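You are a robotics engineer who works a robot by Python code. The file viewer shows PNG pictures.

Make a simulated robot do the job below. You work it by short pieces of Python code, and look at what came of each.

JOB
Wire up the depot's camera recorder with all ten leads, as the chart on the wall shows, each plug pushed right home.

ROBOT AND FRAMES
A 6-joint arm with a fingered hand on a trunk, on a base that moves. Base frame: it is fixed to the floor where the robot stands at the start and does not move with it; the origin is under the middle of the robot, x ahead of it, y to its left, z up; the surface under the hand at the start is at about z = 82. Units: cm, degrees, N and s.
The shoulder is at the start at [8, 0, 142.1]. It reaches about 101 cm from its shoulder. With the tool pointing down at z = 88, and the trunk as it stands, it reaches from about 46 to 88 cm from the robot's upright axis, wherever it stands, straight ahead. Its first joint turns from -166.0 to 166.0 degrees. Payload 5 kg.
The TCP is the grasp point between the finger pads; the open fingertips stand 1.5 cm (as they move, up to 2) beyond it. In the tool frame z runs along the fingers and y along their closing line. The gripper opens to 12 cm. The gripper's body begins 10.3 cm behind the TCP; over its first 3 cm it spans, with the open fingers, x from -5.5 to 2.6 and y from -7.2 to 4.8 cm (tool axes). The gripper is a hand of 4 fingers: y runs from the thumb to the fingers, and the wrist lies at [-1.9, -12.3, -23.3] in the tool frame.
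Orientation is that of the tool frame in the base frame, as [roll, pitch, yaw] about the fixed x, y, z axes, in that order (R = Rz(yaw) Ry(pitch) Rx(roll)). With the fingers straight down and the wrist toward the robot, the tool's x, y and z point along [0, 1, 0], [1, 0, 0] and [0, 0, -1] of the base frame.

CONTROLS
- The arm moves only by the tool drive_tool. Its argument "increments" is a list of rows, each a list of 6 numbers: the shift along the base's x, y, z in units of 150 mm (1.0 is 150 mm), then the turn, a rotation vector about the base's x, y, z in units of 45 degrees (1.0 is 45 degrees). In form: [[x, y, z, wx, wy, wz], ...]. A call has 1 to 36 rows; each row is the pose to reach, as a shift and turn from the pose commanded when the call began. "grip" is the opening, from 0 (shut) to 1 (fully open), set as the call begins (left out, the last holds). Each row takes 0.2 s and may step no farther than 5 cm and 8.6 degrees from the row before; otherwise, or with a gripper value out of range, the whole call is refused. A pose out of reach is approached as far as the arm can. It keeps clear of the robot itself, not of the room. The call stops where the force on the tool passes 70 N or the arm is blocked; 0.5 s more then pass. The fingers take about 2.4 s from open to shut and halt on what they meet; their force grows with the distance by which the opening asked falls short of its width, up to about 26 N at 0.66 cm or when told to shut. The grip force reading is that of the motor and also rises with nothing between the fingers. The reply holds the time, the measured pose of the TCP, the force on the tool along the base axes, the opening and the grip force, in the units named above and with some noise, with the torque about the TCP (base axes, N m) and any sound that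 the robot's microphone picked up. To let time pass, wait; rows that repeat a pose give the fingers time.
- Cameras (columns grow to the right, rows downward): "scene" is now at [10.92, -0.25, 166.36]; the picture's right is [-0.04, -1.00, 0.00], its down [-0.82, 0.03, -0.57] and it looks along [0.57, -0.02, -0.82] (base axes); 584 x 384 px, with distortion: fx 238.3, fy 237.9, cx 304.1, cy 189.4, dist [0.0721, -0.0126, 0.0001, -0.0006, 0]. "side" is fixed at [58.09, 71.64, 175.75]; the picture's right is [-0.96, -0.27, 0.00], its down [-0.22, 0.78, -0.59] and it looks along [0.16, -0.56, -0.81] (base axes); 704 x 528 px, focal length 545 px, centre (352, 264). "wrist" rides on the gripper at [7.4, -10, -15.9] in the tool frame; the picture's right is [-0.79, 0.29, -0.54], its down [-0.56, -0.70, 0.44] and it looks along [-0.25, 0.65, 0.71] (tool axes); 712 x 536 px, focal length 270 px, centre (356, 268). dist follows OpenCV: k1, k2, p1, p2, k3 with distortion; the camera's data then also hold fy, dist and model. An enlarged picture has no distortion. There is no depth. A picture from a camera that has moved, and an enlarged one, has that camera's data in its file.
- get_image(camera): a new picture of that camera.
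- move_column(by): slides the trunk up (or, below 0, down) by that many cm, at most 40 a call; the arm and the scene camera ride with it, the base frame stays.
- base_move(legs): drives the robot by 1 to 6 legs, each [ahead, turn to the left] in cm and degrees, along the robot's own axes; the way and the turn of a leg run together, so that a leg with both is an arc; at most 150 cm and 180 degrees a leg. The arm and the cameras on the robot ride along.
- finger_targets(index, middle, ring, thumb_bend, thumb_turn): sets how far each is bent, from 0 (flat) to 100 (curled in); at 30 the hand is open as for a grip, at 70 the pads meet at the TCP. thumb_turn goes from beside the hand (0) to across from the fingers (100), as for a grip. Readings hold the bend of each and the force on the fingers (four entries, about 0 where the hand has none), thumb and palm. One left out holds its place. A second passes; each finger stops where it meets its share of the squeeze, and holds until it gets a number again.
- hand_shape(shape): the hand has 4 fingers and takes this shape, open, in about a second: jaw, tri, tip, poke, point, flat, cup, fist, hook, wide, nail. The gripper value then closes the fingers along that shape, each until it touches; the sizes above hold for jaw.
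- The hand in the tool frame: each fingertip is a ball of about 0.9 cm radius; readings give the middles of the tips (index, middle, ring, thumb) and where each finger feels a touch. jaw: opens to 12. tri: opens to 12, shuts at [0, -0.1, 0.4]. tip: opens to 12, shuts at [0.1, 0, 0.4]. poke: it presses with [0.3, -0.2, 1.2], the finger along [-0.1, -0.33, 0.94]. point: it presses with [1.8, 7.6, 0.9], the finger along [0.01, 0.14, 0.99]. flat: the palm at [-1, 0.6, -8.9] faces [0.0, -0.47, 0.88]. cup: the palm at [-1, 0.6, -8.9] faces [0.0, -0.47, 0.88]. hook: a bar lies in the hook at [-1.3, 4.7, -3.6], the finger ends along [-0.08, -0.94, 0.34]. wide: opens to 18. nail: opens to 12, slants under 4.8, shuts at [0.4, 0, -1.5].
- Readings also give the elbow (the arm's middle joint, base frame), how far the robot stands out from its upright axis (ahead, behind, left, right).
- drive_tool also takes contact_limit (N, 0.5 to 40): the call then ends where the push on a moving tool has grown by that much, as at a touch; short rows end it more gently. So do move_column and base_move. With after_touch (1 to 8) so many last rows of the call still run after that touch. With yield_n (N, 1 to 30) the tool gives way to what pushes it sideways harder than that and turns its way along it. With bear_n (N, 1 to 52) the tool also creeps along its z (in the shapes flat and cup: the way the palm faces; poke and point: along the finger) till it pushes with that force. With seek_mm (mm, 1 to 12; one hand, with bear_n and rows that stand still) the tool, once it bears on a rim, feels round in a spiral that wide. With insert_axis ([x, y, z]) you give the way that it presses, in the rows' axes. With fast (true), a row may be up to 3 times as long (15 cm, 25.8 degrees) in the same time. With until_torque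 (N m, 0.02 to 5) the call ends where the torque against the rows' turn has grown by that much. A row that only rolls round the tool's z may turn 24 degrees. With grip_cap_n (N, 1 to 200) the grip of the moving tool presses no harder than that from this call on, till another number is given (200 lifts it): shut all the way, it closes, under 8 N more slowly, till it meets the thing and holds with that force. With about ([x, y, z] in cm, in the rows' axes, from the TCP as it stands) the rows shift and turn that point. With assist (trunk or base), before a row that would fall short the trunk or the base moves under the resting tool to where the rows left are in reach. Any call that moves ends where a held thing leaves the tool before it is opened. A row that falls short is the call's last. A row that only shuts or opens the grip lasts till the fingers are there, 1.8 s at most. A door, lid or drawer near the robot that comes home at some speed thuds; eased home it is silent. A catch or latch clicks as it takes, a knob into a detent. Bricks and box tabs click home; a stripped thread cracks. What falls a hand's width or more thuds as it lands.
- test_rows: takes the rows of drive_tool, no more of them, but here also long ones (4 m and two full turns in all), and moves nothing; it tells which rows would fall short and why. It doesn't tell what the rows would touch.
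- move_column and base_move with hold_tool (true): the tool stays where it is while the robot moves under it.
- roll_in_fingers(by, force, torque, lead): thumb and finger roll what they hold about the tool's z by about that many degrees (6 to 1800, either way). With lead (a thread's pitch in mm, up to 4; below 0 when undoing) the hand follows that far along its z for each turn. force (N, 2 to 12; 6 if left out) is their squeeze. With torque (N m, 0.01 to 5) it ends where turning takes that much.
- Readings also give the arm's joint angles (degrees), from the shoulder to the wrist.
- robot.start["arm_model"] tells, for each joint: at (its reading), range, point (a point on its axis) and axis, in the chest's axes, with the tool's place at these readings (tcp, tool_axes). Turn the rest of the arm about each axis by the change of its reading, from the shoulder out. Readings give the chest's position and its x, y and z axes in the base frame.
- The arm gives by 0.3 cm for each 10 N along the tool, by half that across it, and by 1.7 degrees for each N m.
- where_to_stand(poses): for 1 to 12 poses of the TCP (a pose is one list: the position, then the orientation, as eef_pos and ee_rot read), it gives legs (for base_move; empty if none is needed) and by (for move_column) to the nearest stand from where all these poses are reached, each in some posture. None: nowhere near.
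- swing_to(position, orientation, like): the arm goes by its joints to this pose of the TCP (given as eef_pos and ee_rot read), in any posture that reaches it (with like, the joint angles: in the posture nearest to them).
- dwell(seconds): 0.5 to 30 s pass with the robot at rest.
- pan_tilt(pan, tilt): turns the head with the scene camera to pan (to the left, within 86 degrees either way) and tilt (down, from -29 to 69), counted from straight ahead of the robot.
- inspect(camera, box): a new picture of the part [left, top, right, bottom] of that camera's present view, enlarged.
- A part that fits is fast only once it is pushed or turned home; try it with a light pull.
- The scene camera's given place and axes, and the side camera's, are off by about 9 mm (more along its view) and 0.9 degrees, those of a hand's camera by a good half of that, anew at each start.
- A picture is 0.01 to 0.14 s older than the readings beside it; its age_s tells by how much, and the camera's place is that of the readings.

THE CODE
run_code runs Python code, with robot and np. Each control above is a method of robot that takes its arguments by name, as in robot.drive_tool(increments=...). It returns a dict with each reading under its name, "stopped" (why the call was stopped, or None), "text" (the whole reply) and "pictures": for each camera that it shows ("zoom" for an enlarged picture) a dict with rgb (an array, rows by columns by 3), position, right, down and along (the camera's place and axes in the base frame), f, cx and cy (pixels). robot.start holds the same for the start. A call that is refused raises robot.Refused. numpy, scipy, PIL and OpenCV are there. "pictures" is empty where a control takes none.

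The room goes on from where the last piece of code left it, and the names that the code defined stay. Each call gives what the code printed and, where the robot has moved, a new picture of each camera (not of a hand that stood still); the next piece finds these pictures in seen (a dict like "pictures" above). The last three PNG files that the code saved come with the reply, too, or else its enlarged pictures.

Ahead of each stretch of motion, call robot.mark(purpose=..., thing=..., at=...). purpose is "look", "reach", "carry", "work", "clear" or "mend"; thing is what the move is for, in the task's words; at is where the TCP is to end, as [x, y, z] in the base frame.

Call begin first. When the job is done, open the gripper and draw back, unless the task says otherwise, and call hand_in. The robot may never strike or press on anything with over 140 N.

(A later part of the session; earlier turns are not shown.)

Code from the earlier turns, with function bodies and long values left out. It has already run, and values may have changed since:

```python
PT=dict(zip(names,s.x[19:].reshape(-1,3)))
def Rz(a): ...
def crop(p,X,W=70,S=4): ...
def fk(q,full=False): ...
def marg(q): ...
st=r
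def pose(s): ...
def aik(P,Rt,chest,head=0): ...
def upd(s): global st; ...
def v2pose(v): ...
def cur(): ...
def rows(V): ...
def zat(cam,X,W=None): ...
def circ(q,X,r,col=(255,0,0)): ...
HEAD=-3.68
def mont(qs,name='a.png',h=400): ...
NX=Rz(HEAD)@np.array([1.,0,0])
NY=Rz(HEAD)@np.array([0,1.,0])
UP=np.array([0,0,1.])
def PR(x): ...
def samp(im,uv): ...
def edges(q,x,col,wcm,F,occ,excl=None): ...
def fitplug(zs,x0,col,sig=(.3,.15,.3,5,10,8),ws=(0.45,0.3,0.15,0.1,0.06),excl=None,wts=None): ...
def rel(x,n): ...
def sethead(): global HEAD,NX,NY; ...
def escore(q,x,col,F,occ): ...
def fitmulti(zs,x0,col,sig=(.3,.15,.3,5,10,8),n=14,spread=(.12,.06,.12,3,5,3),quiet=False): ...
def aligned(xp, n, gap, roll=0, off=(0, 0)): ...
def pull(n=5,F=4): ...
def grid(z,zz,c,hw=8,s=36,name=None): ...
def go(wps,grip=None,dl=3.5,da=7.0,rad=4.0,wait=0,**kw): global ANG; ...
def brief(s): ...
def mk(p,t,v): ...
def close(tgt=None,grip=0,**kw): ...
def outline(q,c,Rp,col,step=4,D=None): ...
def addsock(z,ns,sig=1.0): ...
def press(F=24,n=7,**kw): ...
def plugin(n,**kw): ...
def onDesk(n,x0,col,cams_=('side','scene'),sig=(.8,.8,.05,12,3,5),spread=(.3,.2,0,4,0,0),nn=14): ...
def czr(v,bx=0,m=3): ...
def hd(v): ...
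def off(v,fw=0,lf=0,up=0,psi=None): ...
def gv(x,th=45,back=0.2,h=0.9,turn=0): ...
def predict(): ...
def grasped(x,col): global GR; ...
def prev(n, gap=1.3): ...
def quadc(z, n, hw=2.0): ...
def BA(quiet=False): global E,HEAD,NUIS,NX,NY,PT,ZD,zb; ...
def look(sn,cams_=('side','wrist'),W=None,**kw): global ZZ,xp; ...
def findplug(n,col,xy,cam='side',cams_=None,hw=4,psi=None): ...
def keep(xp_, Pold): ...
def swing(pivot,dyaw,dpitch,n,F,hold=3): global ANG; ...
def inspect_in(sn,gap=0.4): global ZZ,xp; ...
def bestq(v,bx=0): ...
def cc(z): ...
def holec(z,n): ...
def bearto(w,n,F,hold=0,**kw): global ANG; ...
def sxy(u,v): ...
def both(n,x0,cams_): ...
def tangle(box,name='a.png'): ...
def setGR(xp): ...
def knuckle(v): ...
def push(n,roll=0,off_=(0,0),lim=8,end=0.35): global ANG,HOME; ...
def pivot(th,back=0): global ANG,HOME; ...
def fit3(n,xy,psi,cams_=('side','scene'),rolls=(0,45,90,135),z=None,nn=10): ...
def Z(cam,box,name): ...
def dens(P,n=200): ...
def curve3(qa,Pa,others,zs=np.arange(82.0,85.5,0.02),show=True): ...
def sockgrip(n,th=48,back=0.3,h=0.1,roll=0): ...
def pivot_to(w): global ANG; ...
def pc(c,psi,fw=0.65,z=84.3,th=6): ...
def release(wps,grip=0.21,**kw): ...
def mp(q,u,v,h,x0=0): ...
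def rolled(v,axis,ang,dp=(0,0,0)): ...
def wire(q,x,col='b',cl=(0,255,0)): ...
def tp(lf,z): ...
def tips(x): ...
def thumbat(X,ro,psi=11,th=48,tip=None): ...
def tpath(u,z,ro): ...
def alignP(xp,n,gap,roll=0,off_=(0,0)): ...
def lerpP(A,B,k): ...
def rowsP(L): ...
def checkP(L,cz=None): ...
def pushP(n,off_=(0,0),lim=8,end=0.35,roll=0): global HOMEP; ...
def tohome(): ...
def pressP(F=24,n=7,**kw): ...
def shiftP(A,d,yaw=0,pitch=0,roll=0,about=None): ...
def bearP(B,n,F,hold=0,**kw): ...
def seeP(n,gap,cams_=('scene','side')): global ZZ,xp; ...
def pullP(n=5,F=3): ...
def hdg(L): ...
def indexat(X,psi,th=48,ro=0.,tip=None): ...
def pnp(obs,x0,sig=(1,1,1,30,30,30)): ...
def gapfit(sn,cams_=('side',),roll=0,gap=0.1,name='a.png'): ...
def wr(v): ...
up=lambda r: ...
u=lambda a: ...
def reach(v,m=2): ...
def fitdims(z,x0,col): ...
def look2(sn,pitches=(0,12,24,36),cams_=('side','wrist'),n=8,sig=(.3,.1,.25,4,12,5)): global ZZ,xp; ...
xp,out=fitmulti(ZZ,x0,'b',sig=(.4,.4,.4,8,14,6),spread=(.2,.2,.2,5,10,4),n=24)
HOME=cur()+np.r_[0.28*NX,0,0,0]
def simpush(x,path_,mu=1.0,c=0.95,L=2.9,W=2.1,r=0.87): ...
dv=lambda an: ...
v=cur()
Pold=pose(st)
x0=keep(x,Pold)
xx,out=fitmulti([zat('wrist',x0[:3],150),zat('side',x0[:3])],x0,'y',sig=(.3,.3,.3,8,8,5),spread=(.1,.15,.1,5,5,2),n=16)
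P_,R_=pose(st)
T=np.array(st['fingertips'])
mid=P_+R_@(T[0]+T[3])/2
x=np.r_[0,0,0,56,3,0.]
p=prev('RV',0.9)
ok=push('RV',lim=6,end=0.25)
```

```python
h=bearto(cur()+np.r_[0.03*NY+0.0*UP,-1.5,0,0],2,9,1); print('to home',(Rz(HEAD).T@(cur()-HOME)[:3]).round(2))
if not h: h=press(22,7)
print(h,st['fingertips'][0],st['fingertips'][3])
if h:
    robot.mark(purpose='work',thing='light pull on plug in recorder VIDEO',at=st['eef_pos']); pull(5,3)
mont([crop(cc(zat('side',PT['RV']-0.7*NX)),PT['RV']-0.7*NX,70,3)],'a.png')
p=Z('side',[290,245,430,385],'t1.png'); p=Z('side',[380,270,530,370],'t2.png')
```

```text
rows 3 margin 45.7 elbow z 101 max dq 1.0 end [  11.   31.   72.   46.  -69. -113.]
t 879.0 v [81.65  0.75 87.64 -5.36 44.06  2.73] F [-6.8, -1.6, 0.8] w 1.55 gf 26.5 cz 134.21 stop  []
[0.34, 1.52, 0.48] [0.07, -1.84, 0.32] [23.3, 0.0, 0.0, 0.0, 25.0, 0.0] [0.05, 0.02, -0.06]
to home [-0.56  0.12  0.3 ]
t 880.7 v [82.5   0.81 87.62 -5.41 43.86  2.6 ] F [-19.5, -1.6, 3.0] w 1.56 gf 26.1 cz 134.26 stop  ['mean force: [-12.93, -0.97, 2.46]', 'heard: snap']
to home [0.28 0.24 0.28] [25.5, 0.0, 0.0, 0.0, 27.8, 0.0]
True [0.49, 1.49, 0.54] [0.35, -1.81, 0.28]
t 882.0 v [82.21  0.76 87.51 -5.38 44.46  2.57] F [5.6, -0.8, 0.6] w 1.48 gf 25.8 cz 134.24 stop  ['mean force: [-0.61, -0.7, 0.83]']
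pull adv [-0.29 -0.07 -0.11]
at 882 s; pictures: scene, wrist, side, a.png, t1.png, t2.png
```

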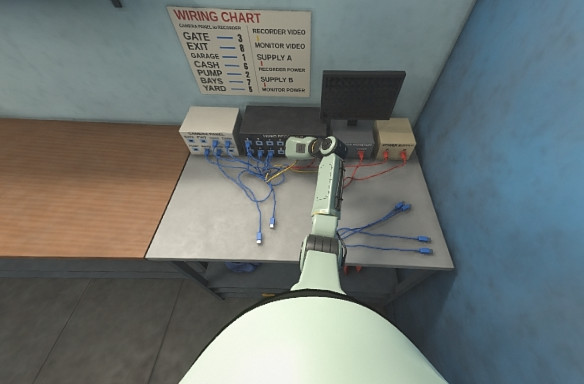

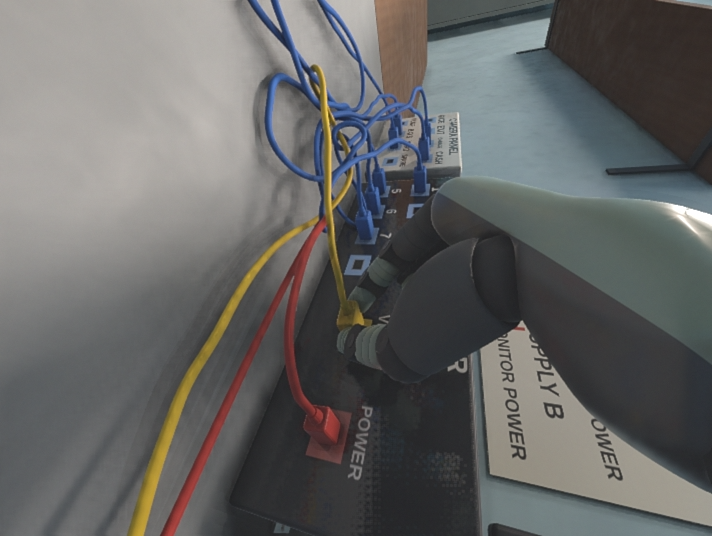

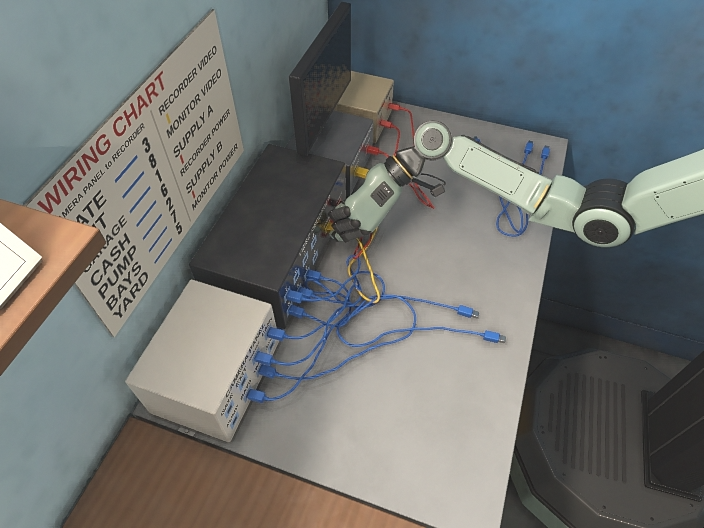

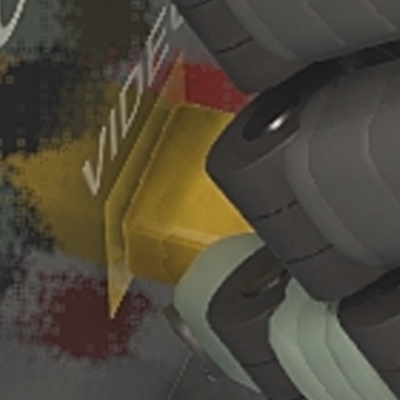

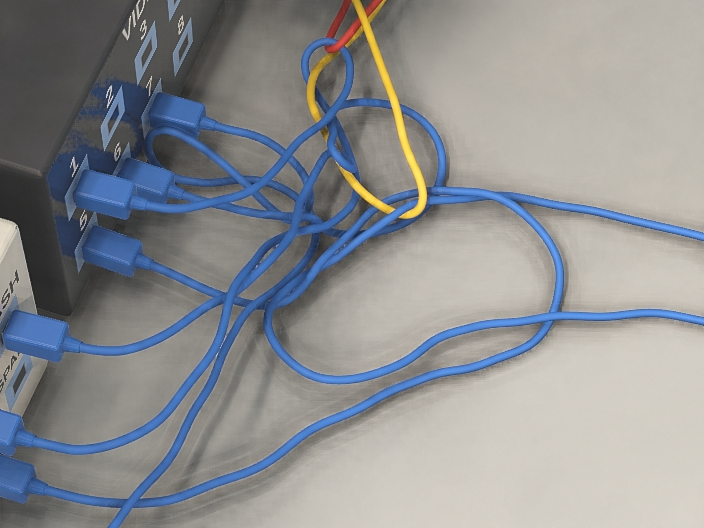

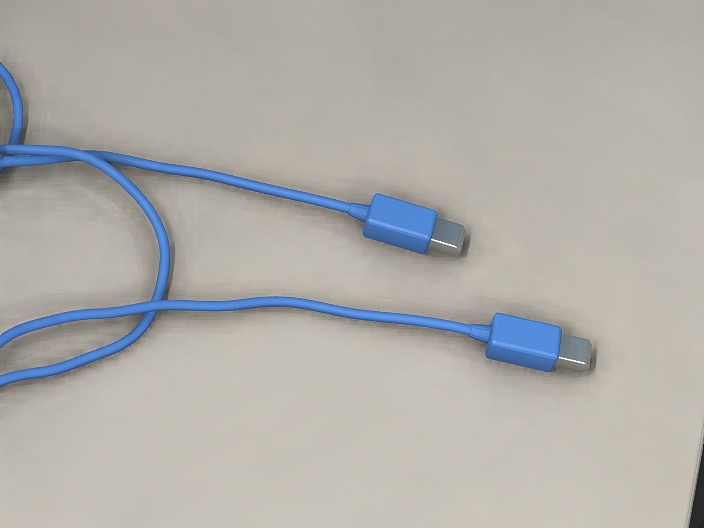

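```python
xe,oe=findplug('B3e','b',(51,9),cams_=('side',),hw=4); xw,ow=findplug('B3w','b',(45,14),cams_=('side',),hw=4); mont(oe+ow,'a.png',h=400)
for n,x in (('e',xe),('w',xw)):
    for th in (42,48,56):
        out_=[]
        for t in (-15,0,15,30):
            v=gv(x,th,0.45,0.97,t); out_.append((t,czr(v,m=2)))
        print(n,th,out_)
    print('A',czr(gv(x,-30,0.45,1.05)))
for s in ('PUMP','2'): print(s,czr(sockgrip(s)),[czr(np.r_[sockgrip(s)[:3],HEAD-180,th,0]) for th in (-30,-55)])
```

```text
plug [ 52.33  10.63  82.79 174.37   0.85   0.19] sd [0.01 0.03 0.04 0.69 0.99 1.26] [169] scores [161, 160, 160, 160, 160]
plug [  46.61   14.89   82.78 -175.83   -5.87   -4.85] sd [0.01 0.03 0.04 0.87 1.38 1.16] [171] scores [166, 166, 162, 160, 160]
e 42 [(-15, None), (0, None), (15, (144, 144)), (30, (145, 147))]
e 48 [(-15, None), (0, None), (15, None), (30, (143, 143))]
e 56 [(-15, None), (0, None), (15, None), (30, None)]
A (141, 151)
w 42 [(-15, None), (0, None), (15, (149, 149)), (30, (149, 153))]
w 48 [(-15, None), (0, None), (15, (146, 146)), (30, (148, 149))]
w 56 [(-15, None), (0, None), (15, None), (30, (144, 144))]
A (144, 155)
PUMP (113, 133) [None, None]
2 (124, 155) [(106, 139), (121, 142)]
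at 882 s; pictures: a.png
```

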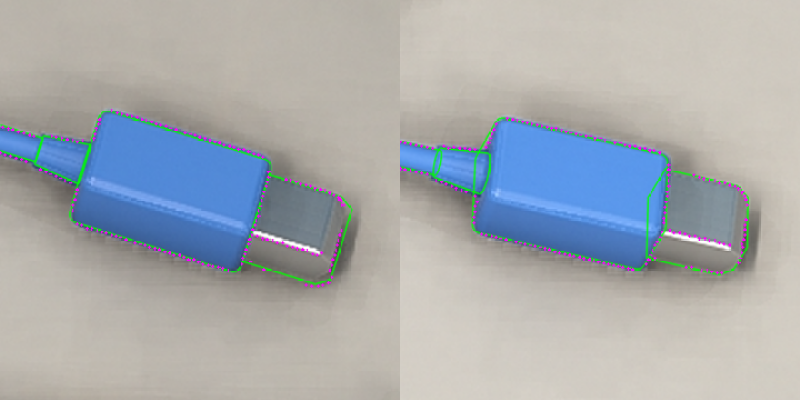

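```python
def best_grip(x,ths=(36,40,44,48),ts=range(-24,25,4),back=0.45,h=0.97,roll=1.5):
    for th in ths:
        res=[]
        for t in ts:
            v=gv(x,th,back,h,t); v[5]=roll; b=(-9,0)
            for cz in range(110,157):
                m=[]
                for w in (v,off(v,-0.3,0,2.5)):
                    Q=aik(*v2pose(w),np.array([-0.4,0,cz]))
                    if not Q: m.append(-9); continue
                    el=fk(Q[0],True)[2][2]+[0,0,cz]; m.append(marg(Q[0]) if (el[2]>93 or el[0]<22) and Q[0][2]>14 else -9)
                if min(m)>b[0]: b=(round(min(m),1),cz)
            if b[0]>0: res.append((t,)+b)
        print(th,[(a,float(b),c) for a,b,c in res])
best_grip(xe,ths=(32,36,40,44),ts=range(0,33,4)); best_grip(xw,ths=(32,36,40,44),ts=range(0,33,4)); print(st['trunk travel left (down, up)'])
```

```text
32 [(8, 0.1, 148), (12, 2.6, 149), (16, 5.1, 150), (20, 7.6, 151), (24, 7.6, 151), (28, 10.1, 152), (32, 12.7, 153)]
36 [(20, 2.4, 148), (24, 4.8, 149), (28, 7.2, 150), (32, 9.6, 151)]
40 [(28, 2.2, 147), (32, 4.5, 148)]
44 [(32, 2.2, 146)]
32 [(0, 0.4, 152), (4, 3.1, 153), (8, 6.0, 154), (12, 5.9, 154), (16, 8.7, 155), (20, 11.4, 156), (24, 11.6, 156), (28, 12.0, 156), (32, 12.7, 156)]
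36 [(4, 0.1, 151), (8, 0.1, 151), (12, 2.8, 152), (16, 5.5, 153), (20, 5.5, 153), (24, 8.1, 154), (28, 10.8, 155), (32, 13.5, 156)]
40 [(20, 2.5, 151), (24, 5.0, 152), (28, 7.6, 153), (32, 7.7, 153)]
44 [(28, 2.2, 150), (32, 4.7, 151)]
[-62.1, 21.9]
at 882 s; pictures: none, as the robot has not moved
```

```python
best_grip(xe,ths=(20,24,28),ts=range(0,13,4),h=1.15,roll=0); best_grip(xw,ths=(20,24,28),ts=range(0,9,4),h=1.15,roll=0)
print(czr(sockgrip('8')),czr(sockgrip('EXIT')))
for ps in (-150,-140,-130,-120): print(ps,czr(np.r_[52,7,83.1,ps,47,1.5]),czr(np.r_[47,11,83.1,ps,47,1.5]))
```

```text
20 [(0, 11.3, 155), (4, 11.3, 155), (8, 14.0, 156), (12, 14.2, 156)]
24 [(0, 5.0, 152), (4, 7.7, 153), (8, 10.5, 154), (12, 10.5, 154)]
28 [(0, 1.9, 150), (4, 4.6, 151), (8, 4.6, 151), (12, 7.2, 152)]
20 [(0, 6.3, 156), (4, 7.0, 156), (8, 7.8, 156)]
24 [(0, 6.7, 156), (4, 7.2, 156), (8, 7.7, 156)]
28 [(0, 5.5, 155), (4, 8.4, 156), (8, 8.5, 156)]
(126, 151) (114, 143)
-150 (146, 148) (149, 151)
-140 (144, 151) (149, 153)
-130 (141, 154) (146, 155)
-120 (134, 156) (142, 156)
at 882 s; pictures: none, as the robot has not moved
```

```python
g=gv(xe,28,0.45,1.12,4); g[3]-=360; pre=off(g,-0.3,0,2.8); m=np.r_[60,7,92,-115,36,0]; print(czr(m),czr(g),czr(pre))
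release([np.r_[73,2,94,-35,42,0],m],grip=0.26); mk('reach','blue lead plug for recorder 8',g)
upd(robot.move_column(by=151-st['chest position'][2],hold_tool=True)); brief(st)
go([np.r_[54.5,9.5,89,-165,29,0],pre],grip=0.2,rad=2); upd(robot.dwell(seconds=0.5))
x,out=onDesk('B3e',xe,'b',('side','wrist'),sig=(.5,.5,.15,4,3,3),spread=(.2,.2,.05,3,2,2)); tips(x); mont(out,'a.png',h=400)
xg,o=gapfit('RV'); mont(o,'b.png',h=300)
```

```text
(131, 156) (149, 151) (152, 154)
rows 22 margin 6.2 elbow z 96 max dq 10.0 end [ -27.   24.   96.  -54. -109.   16.]
t 888.2 v [  59.65    6.84   91.97 -115.17   35.6     0.33] F [-0.1, -0.9, 0.1] w 3.22 gf 0.1 cz 134.26 stop  []
t 891.2 v [  59.83    6.96   91.82 -115.1    35.8    -0.  ] F [-0.4, 0.5, 0.6] w 3.22 gf 0.1 cz 150.95 stop  []
rows 12 margin 1.3 elbow z 114 max dq 7.0 end [ -22.   37.   38.  -25. -112.  103.]
t 893.9 v [  52.96   10.64   86.09 -181.7    27.9     0.  ] F [0.2, 0.1, -0.4] w 2.26 gf 0.1 cz 150.94 stop  []
plug [ 52.38  10.55  82.77 175.58  -1.27  -1.82] sd [0.01 0.01 0.02 0.66 0.89 1.1 ] [84, 107] scores [169, 169, 169, 169, 168]
index [-0.63  1.93  3.21] thumb [-0.44 -2.37  3.43] [0.1, 0.0, 0.0, 0.0, 0.1, 0.0]
plug [ 82.35   0.78  87.07  -5.6    0.14 -11.36] sd [0.02 0.04 0.05 1.44 1.9  3.62] [117] scores [101, 101, 101, 101, 101]
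RV tip rel [ 0.81 -0.01  0.  ] body front rel [-0.14  0.03  0.  ] ang [ -1.9   0.1 -11.4]
at 894 s; pictures: scene, wrist, side, a.png, b.png
```

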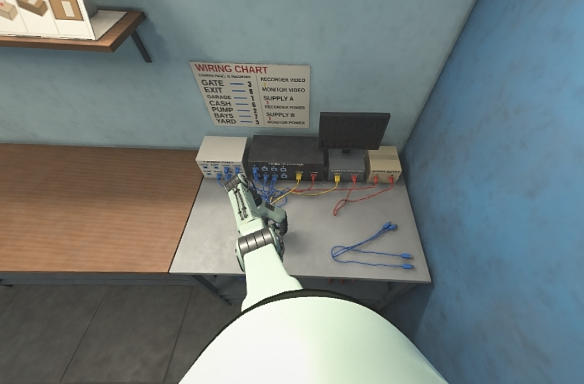

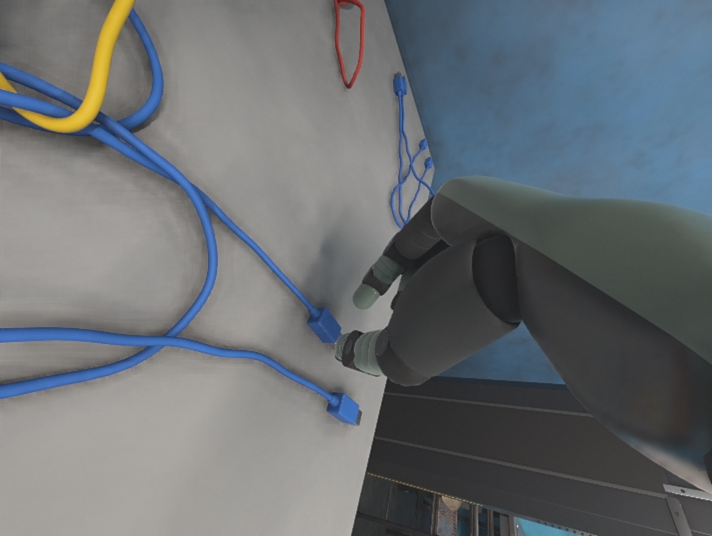

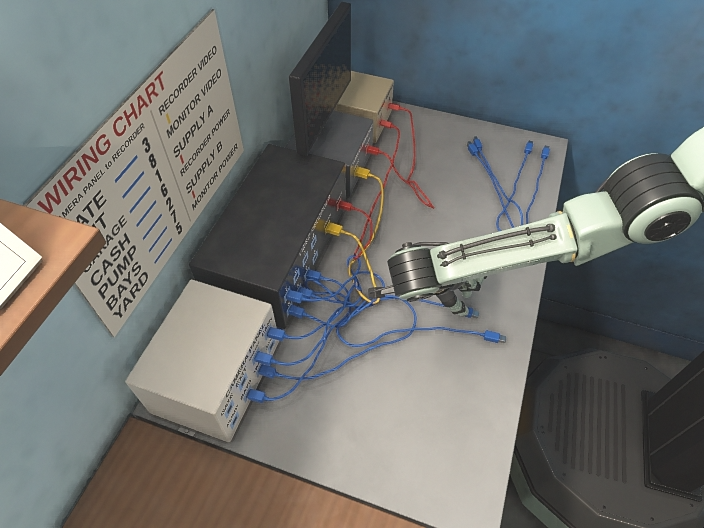

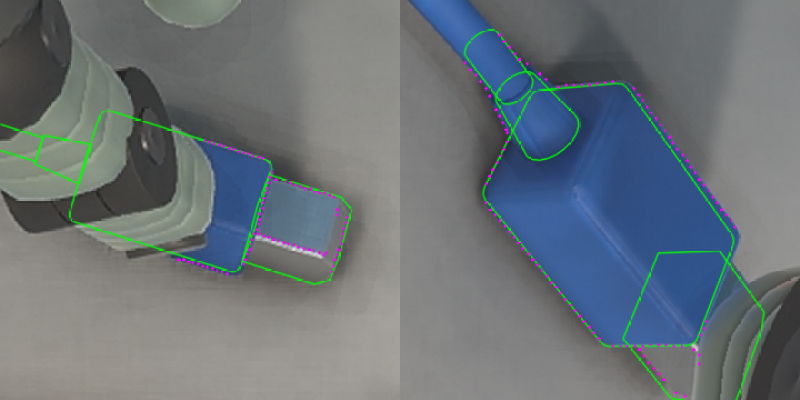

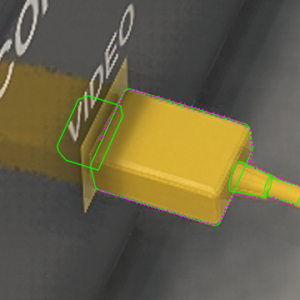

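```python
xe=x.copy(); g=gv(xe,28,0.45,1.1,3); g[3]-=360; g=off(g,0,0.12,0)
go([off(g,0,0,1.2),g],dl=1.2,rad=0.6,contact_limit=2.5); upd(robot.dwell(seconds=0.5)); brief(st); tips(xe); print(st.get('touch'))
close(grip_cap_n=3); upd(robot.drive_tool(increments=[[0]*6]*2)); brief(st); print(st['fingertips'][0],st['fingertips'][3],st['finger forces'])
x,out=fitmulti([zat('wrist',xe[:3]),zat('side',xe[:3])],xe,'b',sig=(.3,.3,.2,5,4,4),n=8); tips(x); mont(out,'a.png',h=400)
```

```text
rows 5 margin 2.9 elbow z 121 max dq 4.0 end [ -22.   41.   25.  -24. -104.  107.]
t 896.1 v [  52.98   10.31   83.18 -181.55   27.9    -0.09] F [0.1, 0.2, 0.1] w 2.26 gf 0.0 cz 150.94 stop  []
t 896.6 v [  52.96   10.3    83.18 -181.55   27.9    -0.09] F [0.3, 0.0, 0.3] w 2.26 gf 0.2 cz 150.94 stop  ['mean force: [0.14, -0.29, 0.35]']
index [-0.64  2.27  0.26] thumb [-0.45 -2.03  0.48] [0.3, 0.0, 0.1, 0.1, 0.0, 0.1]
None
t 898.0 v [  52.96   10.3    83.23 -181.55   27.9    -0.09] F [0.9, 0.2, 1.7] w 1.03 gf 2.9 cz 150.94 stop  ['mean force: [0.15, 0.0, 0.87]']
[5.8, 0.0, 0.1, 0.0, 4.5, 0.0] [0.16, 1.51, 0.47] [0.0, -1.65, 0.44]
t 898.5 v [  52.97   10.3    83.23 -181.55   27.9    -0.09] F [0.0, 1.1, 1.6] w 0.95 gf 2.4 cz 150.94 stop  ['mean force: [-0.1, 0.06, 1.53]']
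[0.16, 1.51, 0.47] [0.0, -1.65, 0.44] [6.1, 0.1, 0.0, 0.0, 4.5, 0.1]
plug [ 52.39  10.36  82.73 178.41  -4.47  -6.43] sd [0.01 0.03 0.03 1.06 1.47 1.21] [49, 92] scores [118, 117, 117, 117, 114]
index [-0.66  1.55  0.44] thumb [-0.53 -1.61  0.55] [6.1, 0.1, 0.0, 0.0, 4.5, 0.1]
at 899 s; pictures: scene, wrist, side, a.png
```

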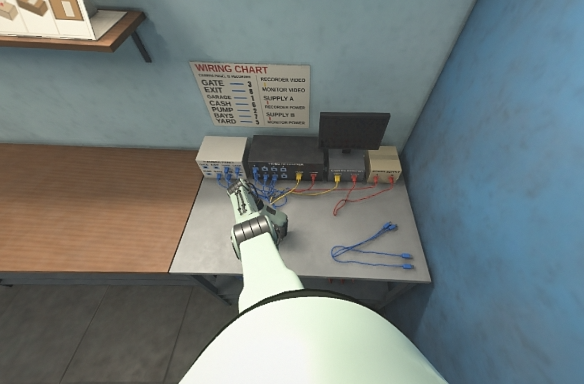

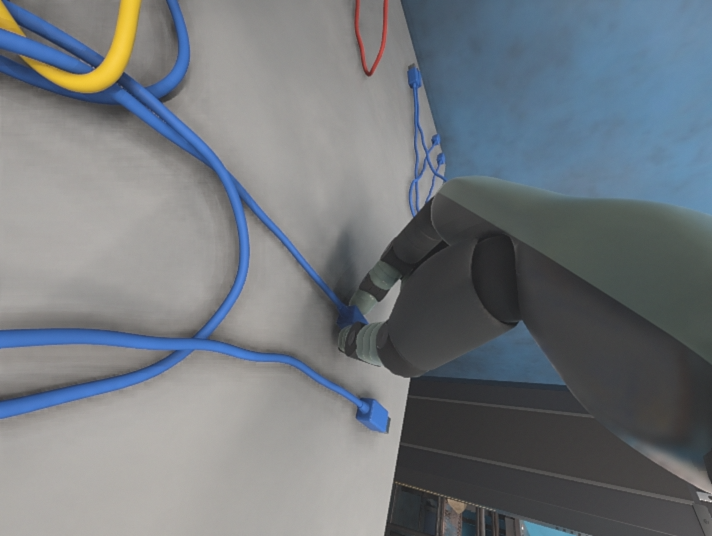

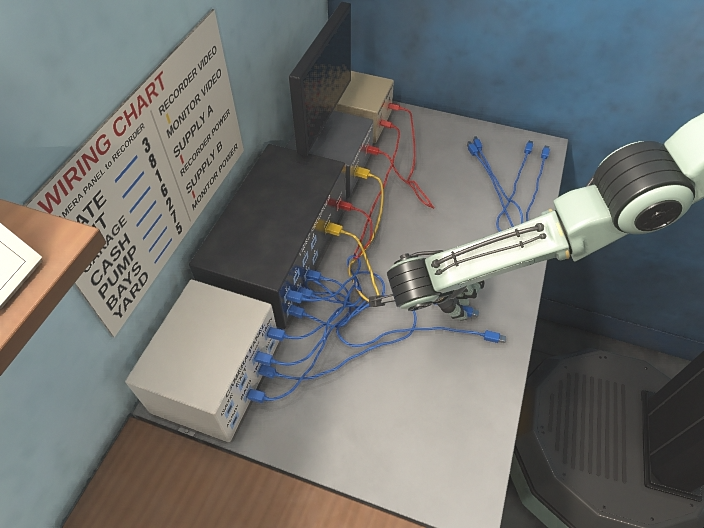

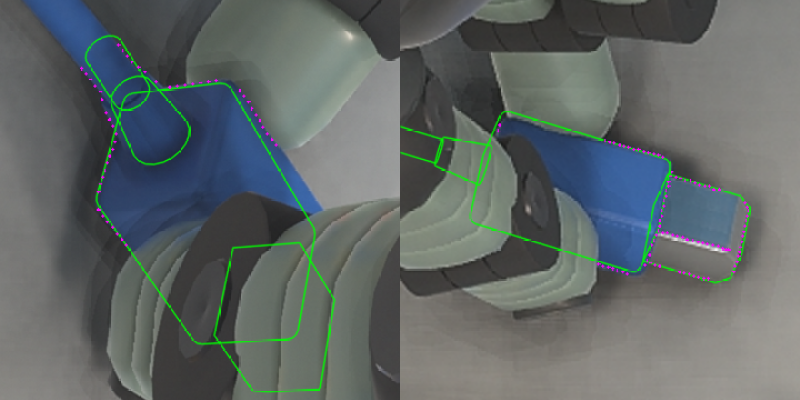

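```python
v=cur(); e=np.r_[49.5,6.0,83.06,-138,48,1.5]; print(czr(e)); mk('carry','blue lead plug to recorder 8',sockgrip('8'))
go([np.r_[51.5,8.8,83.2,-160,33,0.5],e],dl=0.8,da=5,rad=2,contact_limit=6)
upd(robot.drive_tool(increments=[[0]*6]*3,grip=0,grip_cap_n=16)); brief(st); print(st['fingertips'][0],st['fingertips'][3],st['finger forces'])
GR=dict(th=48,col='b'); grasped(off(cur(),0.5)[:3],'b'); x0=predict()
x,out=fitmulti([zat('wrist',x0[:3]),zat('side',x0[:3])],x0,'b',sig=(.3,.2,.25,6,10,5),n=12,spread=(.1,.06,.1,3,8,3)); tips(x); mont(out,'a.png',h=400)
```

```text
(146, 154)
rows 12 margin 8.9 elbow z 117 max dq 5.0 end [ -30.   27.   40.  -48. -103.   66.]
t 901.4 v [  49.42    6.23   83.11 -138.01   48.22    1.33] F [1.1, 0.5, 0.8] w 0.94 gf 2.7 cz 150.94 stop  []
t 902.5 v [  49.41    6.21   83.13 -138.13   48.32    1.4 ] F [1.7, 0.2, 3.7] w 0.74 gf 15.9 cz 150.94 stop  ['mean force: [0.86, 0.2, 2.67]']
[0.31, 1.29, 0.45] [0.03, -1.27, 0.27] [16.9, 0.0, 0.0, 0.0, 15.0, 0.0]
{'th': np.float64(48.319118274590174), 'a': array([-0.665, -0.   ,  0.747]), 'back': 0.5000000000000027, 'h': np.float64(0.34858271542573505), 'col': 'b'} [  49.127    5.978   82.766 -136.989   -0.119   -5.921]
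plug [  49.23    5.93   82.71 -151.21    2.04    0.5 ] sd [0.02 0.04 0.03 1.02 0.99 1.31] [48, 51] scores [80, 80, 77, 76, 76]
index [-0.74  1.07  0.27] thumb [-0.11 -1.42  0.54] [16.9, 0.0, 0.0, 0.0, 15.0, 0.0]
at 903 s; pictures: scene, wrist, side, a.png
```

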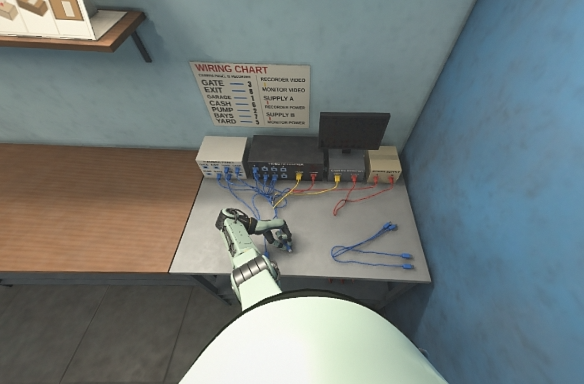

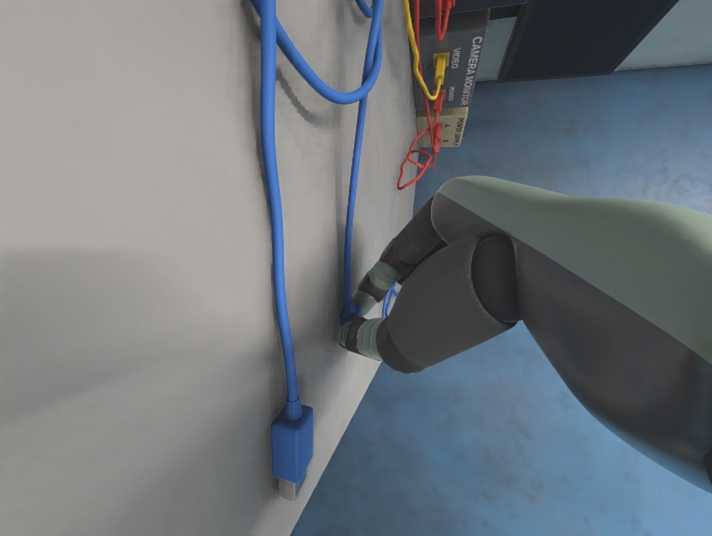

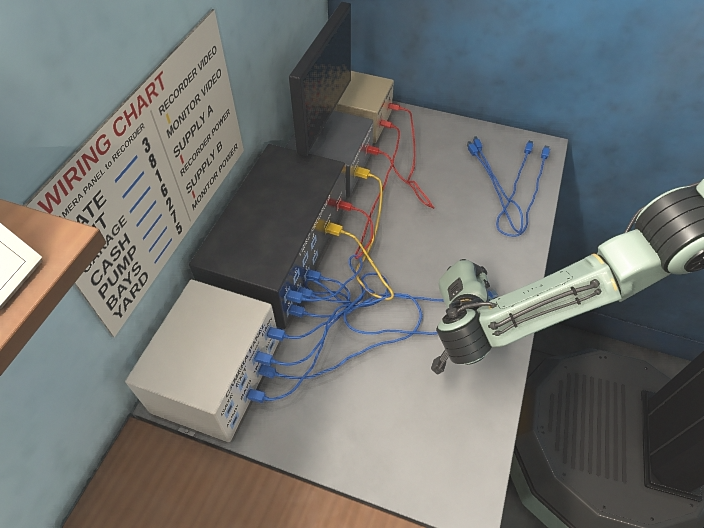

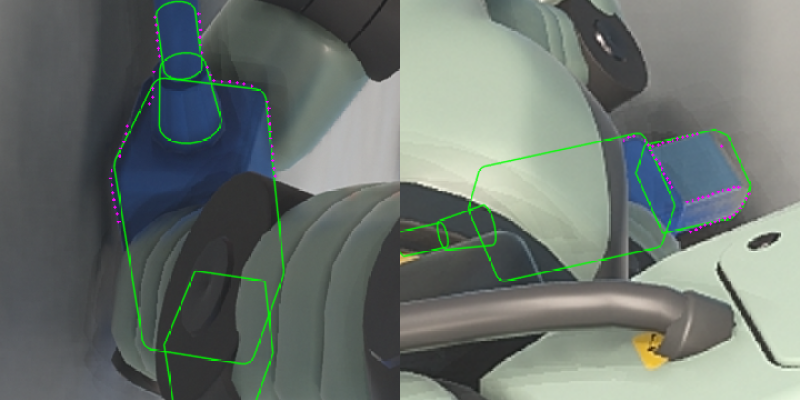

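```python
x[3]=-143; setGR(x); v=cur(); p=prev('8',1.0); p[3]=HEAD+2; print(p,czr(p)); mk('carry','blue lead plug to recorder 8',p)
go([v+[1,-0.3,3,6,0,0],np.r_[60,4,93,-70,48,1],np.r_[70,6,94,-20,48,2]],dl=2.4,rad=4,grip=0,grip_cap_n=200)
go([p+[-0.3,0,5.5,0,0,0]],dl=1.2,contact_limit=3); upd(robot.dwell(seconds=0.5)); brief(st); print(st['fingertips'][0],st['fingertips'][3],st['finger forces'])
p1=Z('scene',[235,160,315,213],'t1.png')
```

```text
in hand [ 0.43  0.11 -0.42] theta_eff 46.2
[80.293  8.219 86.007 -1.655 46.771  7.286] (127, 151)
rows 20 margin 10.6 elbow z 110 max dq 16.0 end [  1.   6.  91.  33. -46. -99.]
t 907.7 v [ 69.78   5.9   94.05 -19.62  48.14   2.14] F [-0.1, -0.3, -1.2] w 0.64 gf 11.9 cz 150.94 stop  []
rows 11 margin 36.2 elbow z 111 max dq 6.0 end [   6.   29.   51.   62.  -53. -136.]
t 912.5 v [80.05  8.15 91.35 -1.84 46.56  7.12] F [0.5, 0.1, 0.0] w 0.7 gf 11.8 cz 150.94 stop  []
t 913.1 v [80.04  8.14 91.37 -1.84 46.56  7.12] F [-0.3, 0.0, -0.5] w 0.7 gf 11.8 cz 150.94 stop  ['mean force: [0.18, -0.23, -0.09]']
[0.21, 1.27, 0.41] [0.17, -1.39, 0.47] [11.4, 0.0, 0.1, 0.0, 11.7, 0.1]
at 913 s; pictures: scene, wrist, side, t1.png
```

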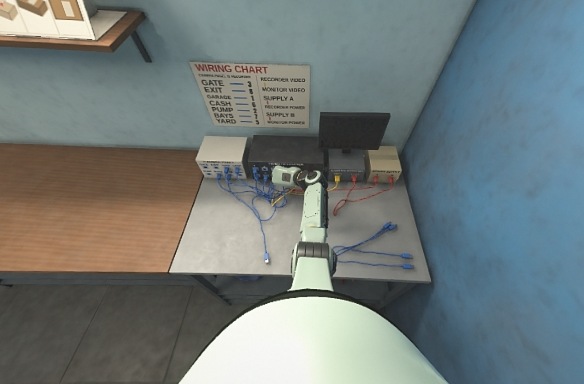

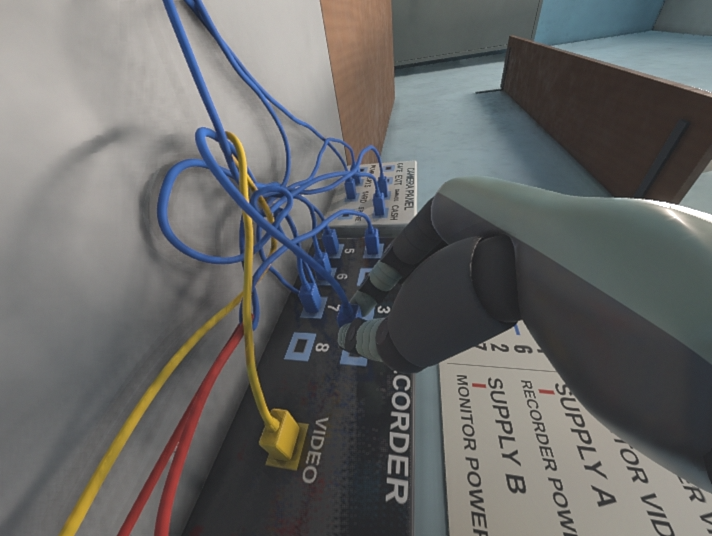

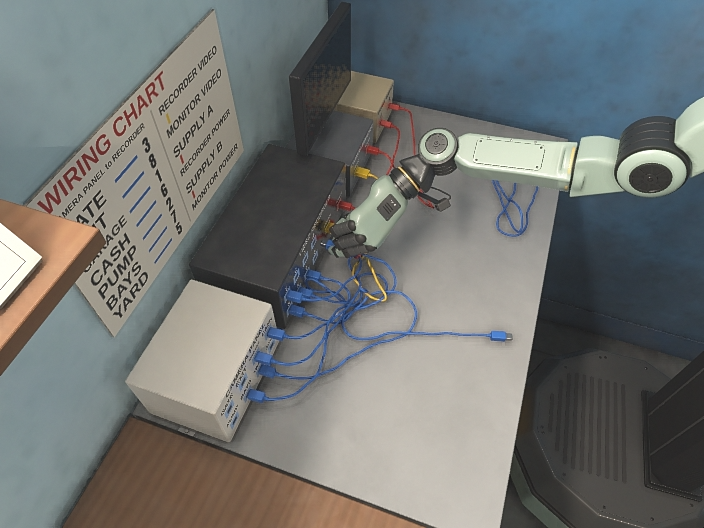

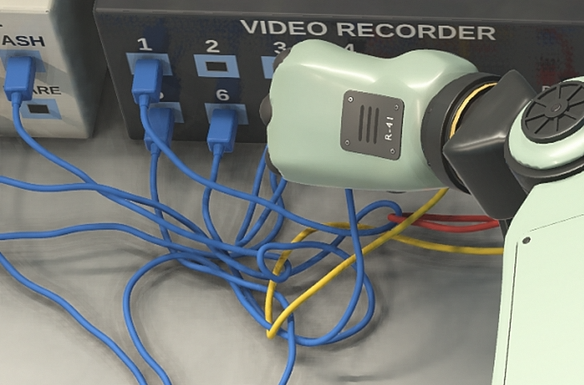

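```python
upd(robot.move_column(by=-5.4,contact_limit=4)); upd(robot.dwell(seconds=0.5)); brief(st); print(st['fingertips'][0],st['fingertips'][3],st['finger forces'])
look2('8',pitches=(0,12),n=6,sig=(.3,.12,.25,6,10,6))
```

```text
t 917.5 v [80.1   8.13 85.96 -1.96 46.37  7.15] F [0.4, 0.3, -0.5] w 0.7 gf 11.5 cz 145.64 stop  ['mean force: [-0.1, 0.13, 0.18]']
[0.21, 1.27, 0.41] [0.17, -1.39, 0.47] [11.6, 0.0, 0.0, 0.0, 11.9, 0.1]
0 [80.22  8.03 85.56 -1.88 -5.72  8.55] 105.0
12 [80.22  8.03 85.56 -1.71 -5.72  8.5 ] 103.0
8 tip rel [-1.37 -0.12 -0.3 ] body front rel [-2.74 -0.17 -0.16] ang [ 1.8 -5.7  8.5]
index [-0.25  1.36  0.49] thumb [-0.18 -1.28  0.15] [11.6, 0.0, 0.0, 0.0, 11.9, 0.1]
at 918 s; pictures: scene, wrist, side, a.png
```

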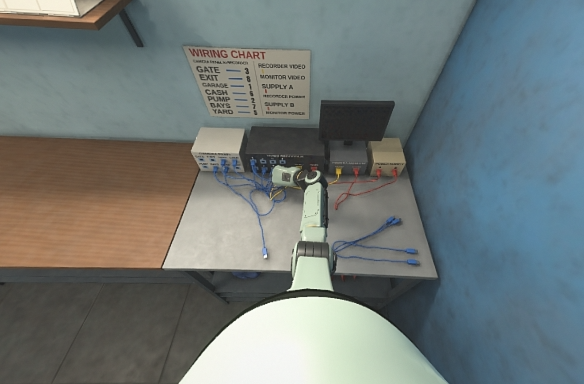

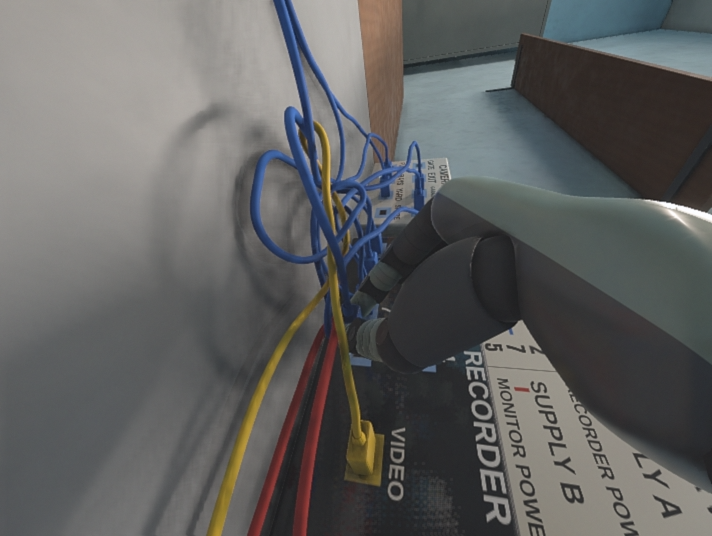

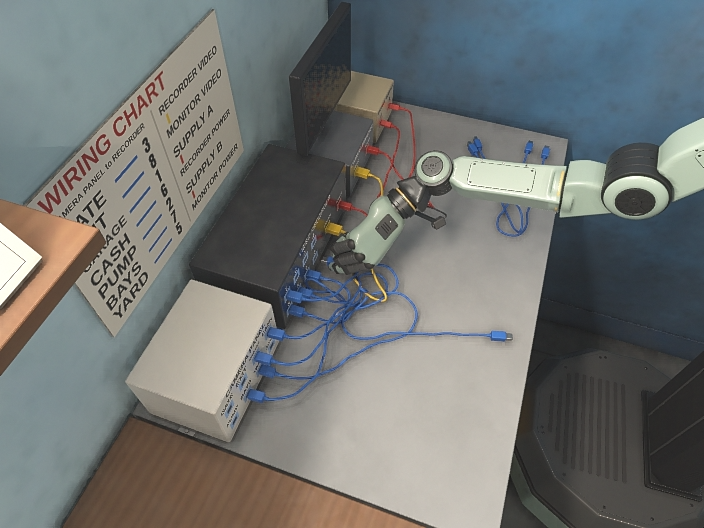

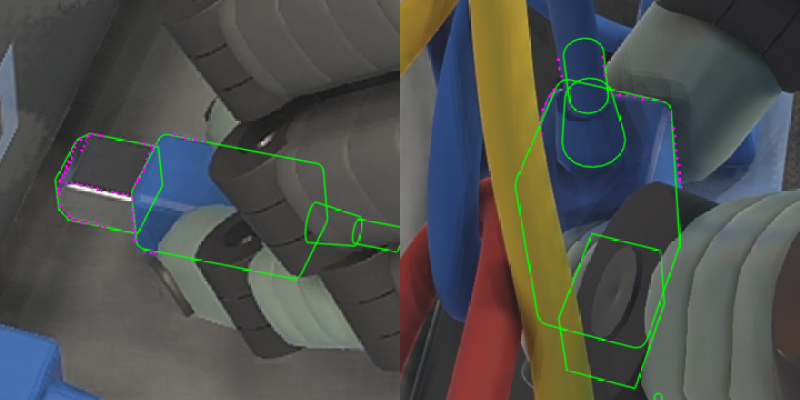

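```python
ok=push('8',lim=6,end=0.4); print(ok,st['fingertips'][0],st['fingertips'][3],st['finger forces'])
inspect_in('8',0.65)
```

```text
rows 8 margin 33.7 elbow z 111 max dq 2.0 end [   3.   30.   50.   57.  -44. -138.]
t 919.7 v [81.61  8.34 85.8  -2.91 52.02 -1.42] F [-2.6, 0.1, -0.3] w 0.62 gf 20.4 cz 145.63 stop stopped in row 8: the force on the tool changed by as much as was asked; the commanded pose now lies on the ro []
to home [-1.2   0.04 -0.15] knuckle room 1.36
False [1.01, 0.81, 0.45] [-1.0, -0.31, -0.1] [27.7, 0.0, 0.0, 0.1, 24.4, 0.0]
plug [81.91  8.26 85.97 -0.06 -0.6  -5.2 ] sd [0.02 0.02 0.05 1.31 1.2  2.35] [50, 14] scores [47, 46, 45, 44, 44]
8 tip rel [0.3  0.3  0.37] body front rel [-1.08  0.21  0.39] ang [ 3.6 -0.6 -5.2]
at 920 s; pictures: scene, wrist, side, a.png
```

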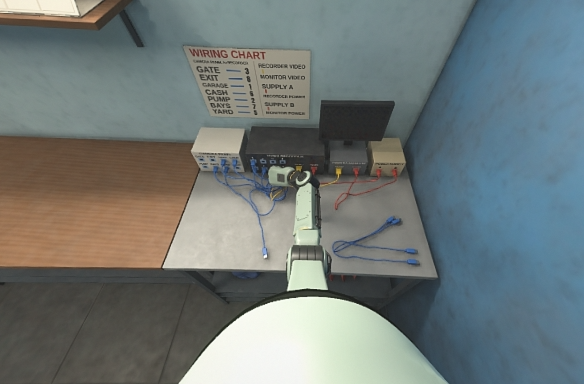

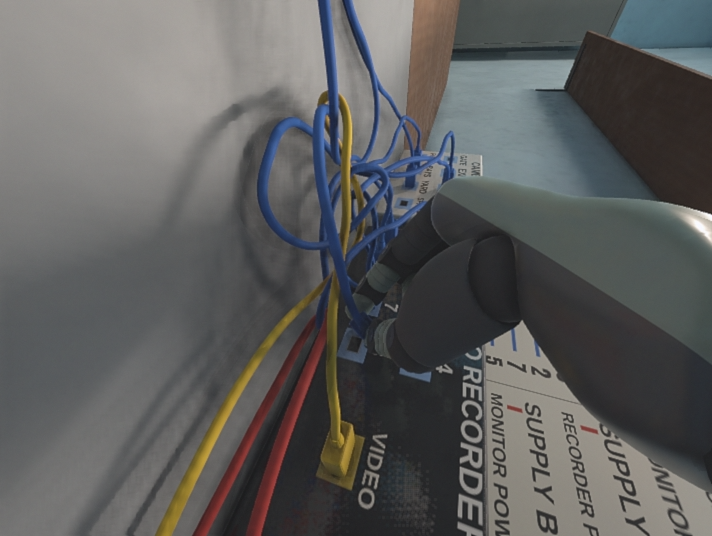

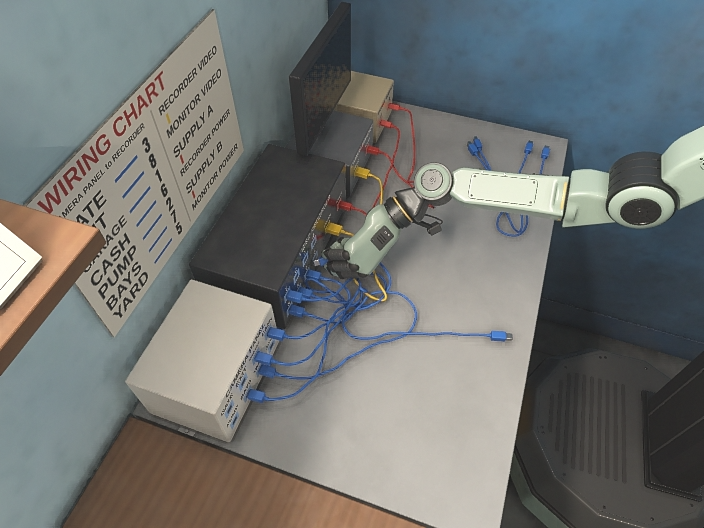

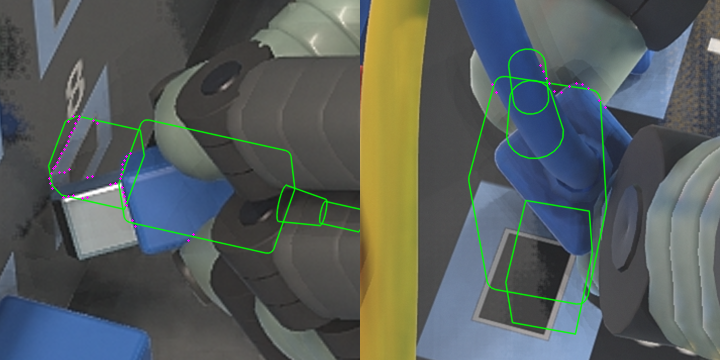

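```python
robot.mark(purpose='mend',thing='settle blue plug in the pinch',at=st['eef_pos'])
w=cur()+np.r_[-1.0*NX,0,0,0]; V=np.array([cur()+(w-cur())*t for t in (0.4,0.8,1,1,1)])
upd(robot.drive_tool(increments=rows(V),grip=0,grip_cap_n=3)); brief(st); print(st['fingertips'][0],st['fingertips'][3],st['finger forces'])
x0=predict(); mont([crop(cc(zat('side',x0[:3])),x0[:3],110,2),zat('wrist',x0[:3])],'a.png',h=420)
```

```text
t 921.0 v [80.76  8.42 85.94 -2.91 52.02 -1.42] F [-0.5, 0.3, 0.3] w 0.27 gf 2.9 cz 145.64 stop  ['mean force: [0.07, -0.25, 0.0]']
[0.23, 1.2, 0.51] [-0.41, -1.4, 0.45] [4.5, 0.1, 0.1, 0.0, 4.6, 0.0]
at 921 s; pictures: scene, wrist, side, a.png
```

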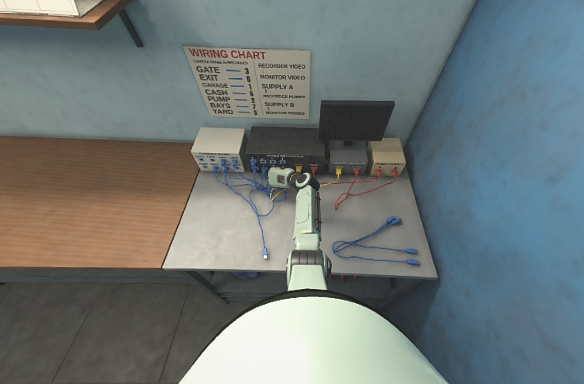

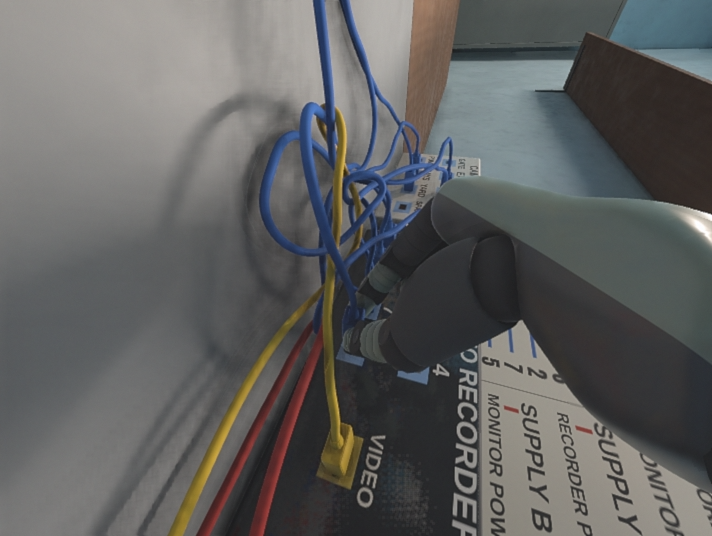

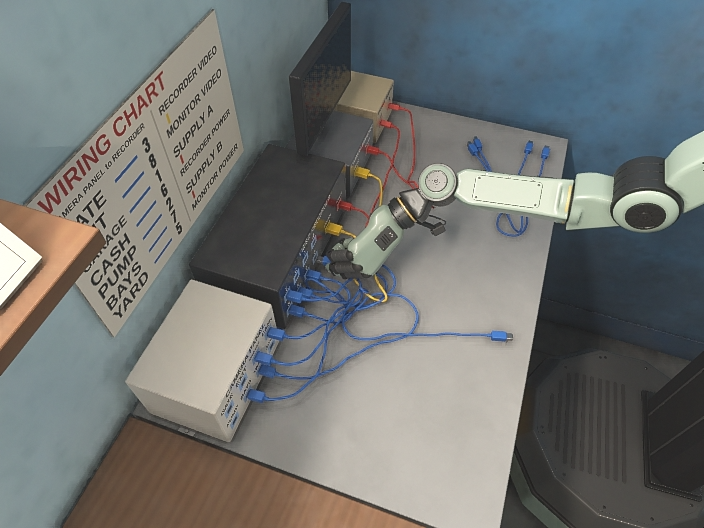

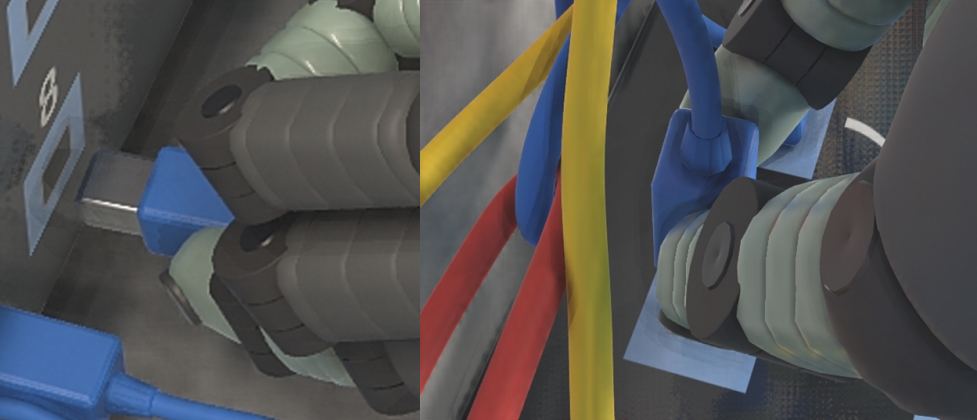

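```python
upd(robot.dwell(seconds=0.5)); x0=np.r_[80.9,8.3,85.55,-3,-8,-3]
ZZ=[zat('side',x0[:3]+1.5*NX),zat('wrist',x0[:3]+0.6*NX)]
xp,out=fitmulti(ZZ,x0,'b',sig=(.3,.2,.3,8,12,10),spread=(.15,.1,.15,4,7,6),n=30); rel(xp,'8'); tips(xp)
for k in out: circ(k,PT['8'],0.05,(0,255,0))
mont(out,h=420); print(st['fingertips'])
```

```text
plug [81.05  8.35 85.8  -0.54 -2.38 -0.69] sd [0.01 0.01 0.01 0.7  0.77 0.95] [93, 39] scores [120, 119, 119, 113, 113]
8 tip rel [-0.56  0.32  0.11] body front rel [-1.94  0.24  0.17] ang [ 3.1 -2.4 -0.7]
index [-0.29  1.26 -0.04] thumb [-0.05 -1.34  0.56] [4.4, 0.0, 0.1, 0.0, 4.5, 0.0]
[[0.23, 1.2, 0.51], [-1.06, -0.44, -6.5], [-3.24, -0.72, -7.25], [-0.41, -1.4, 0.45]]
at 922 s; pictures: scene, wrist, side, a.png
```

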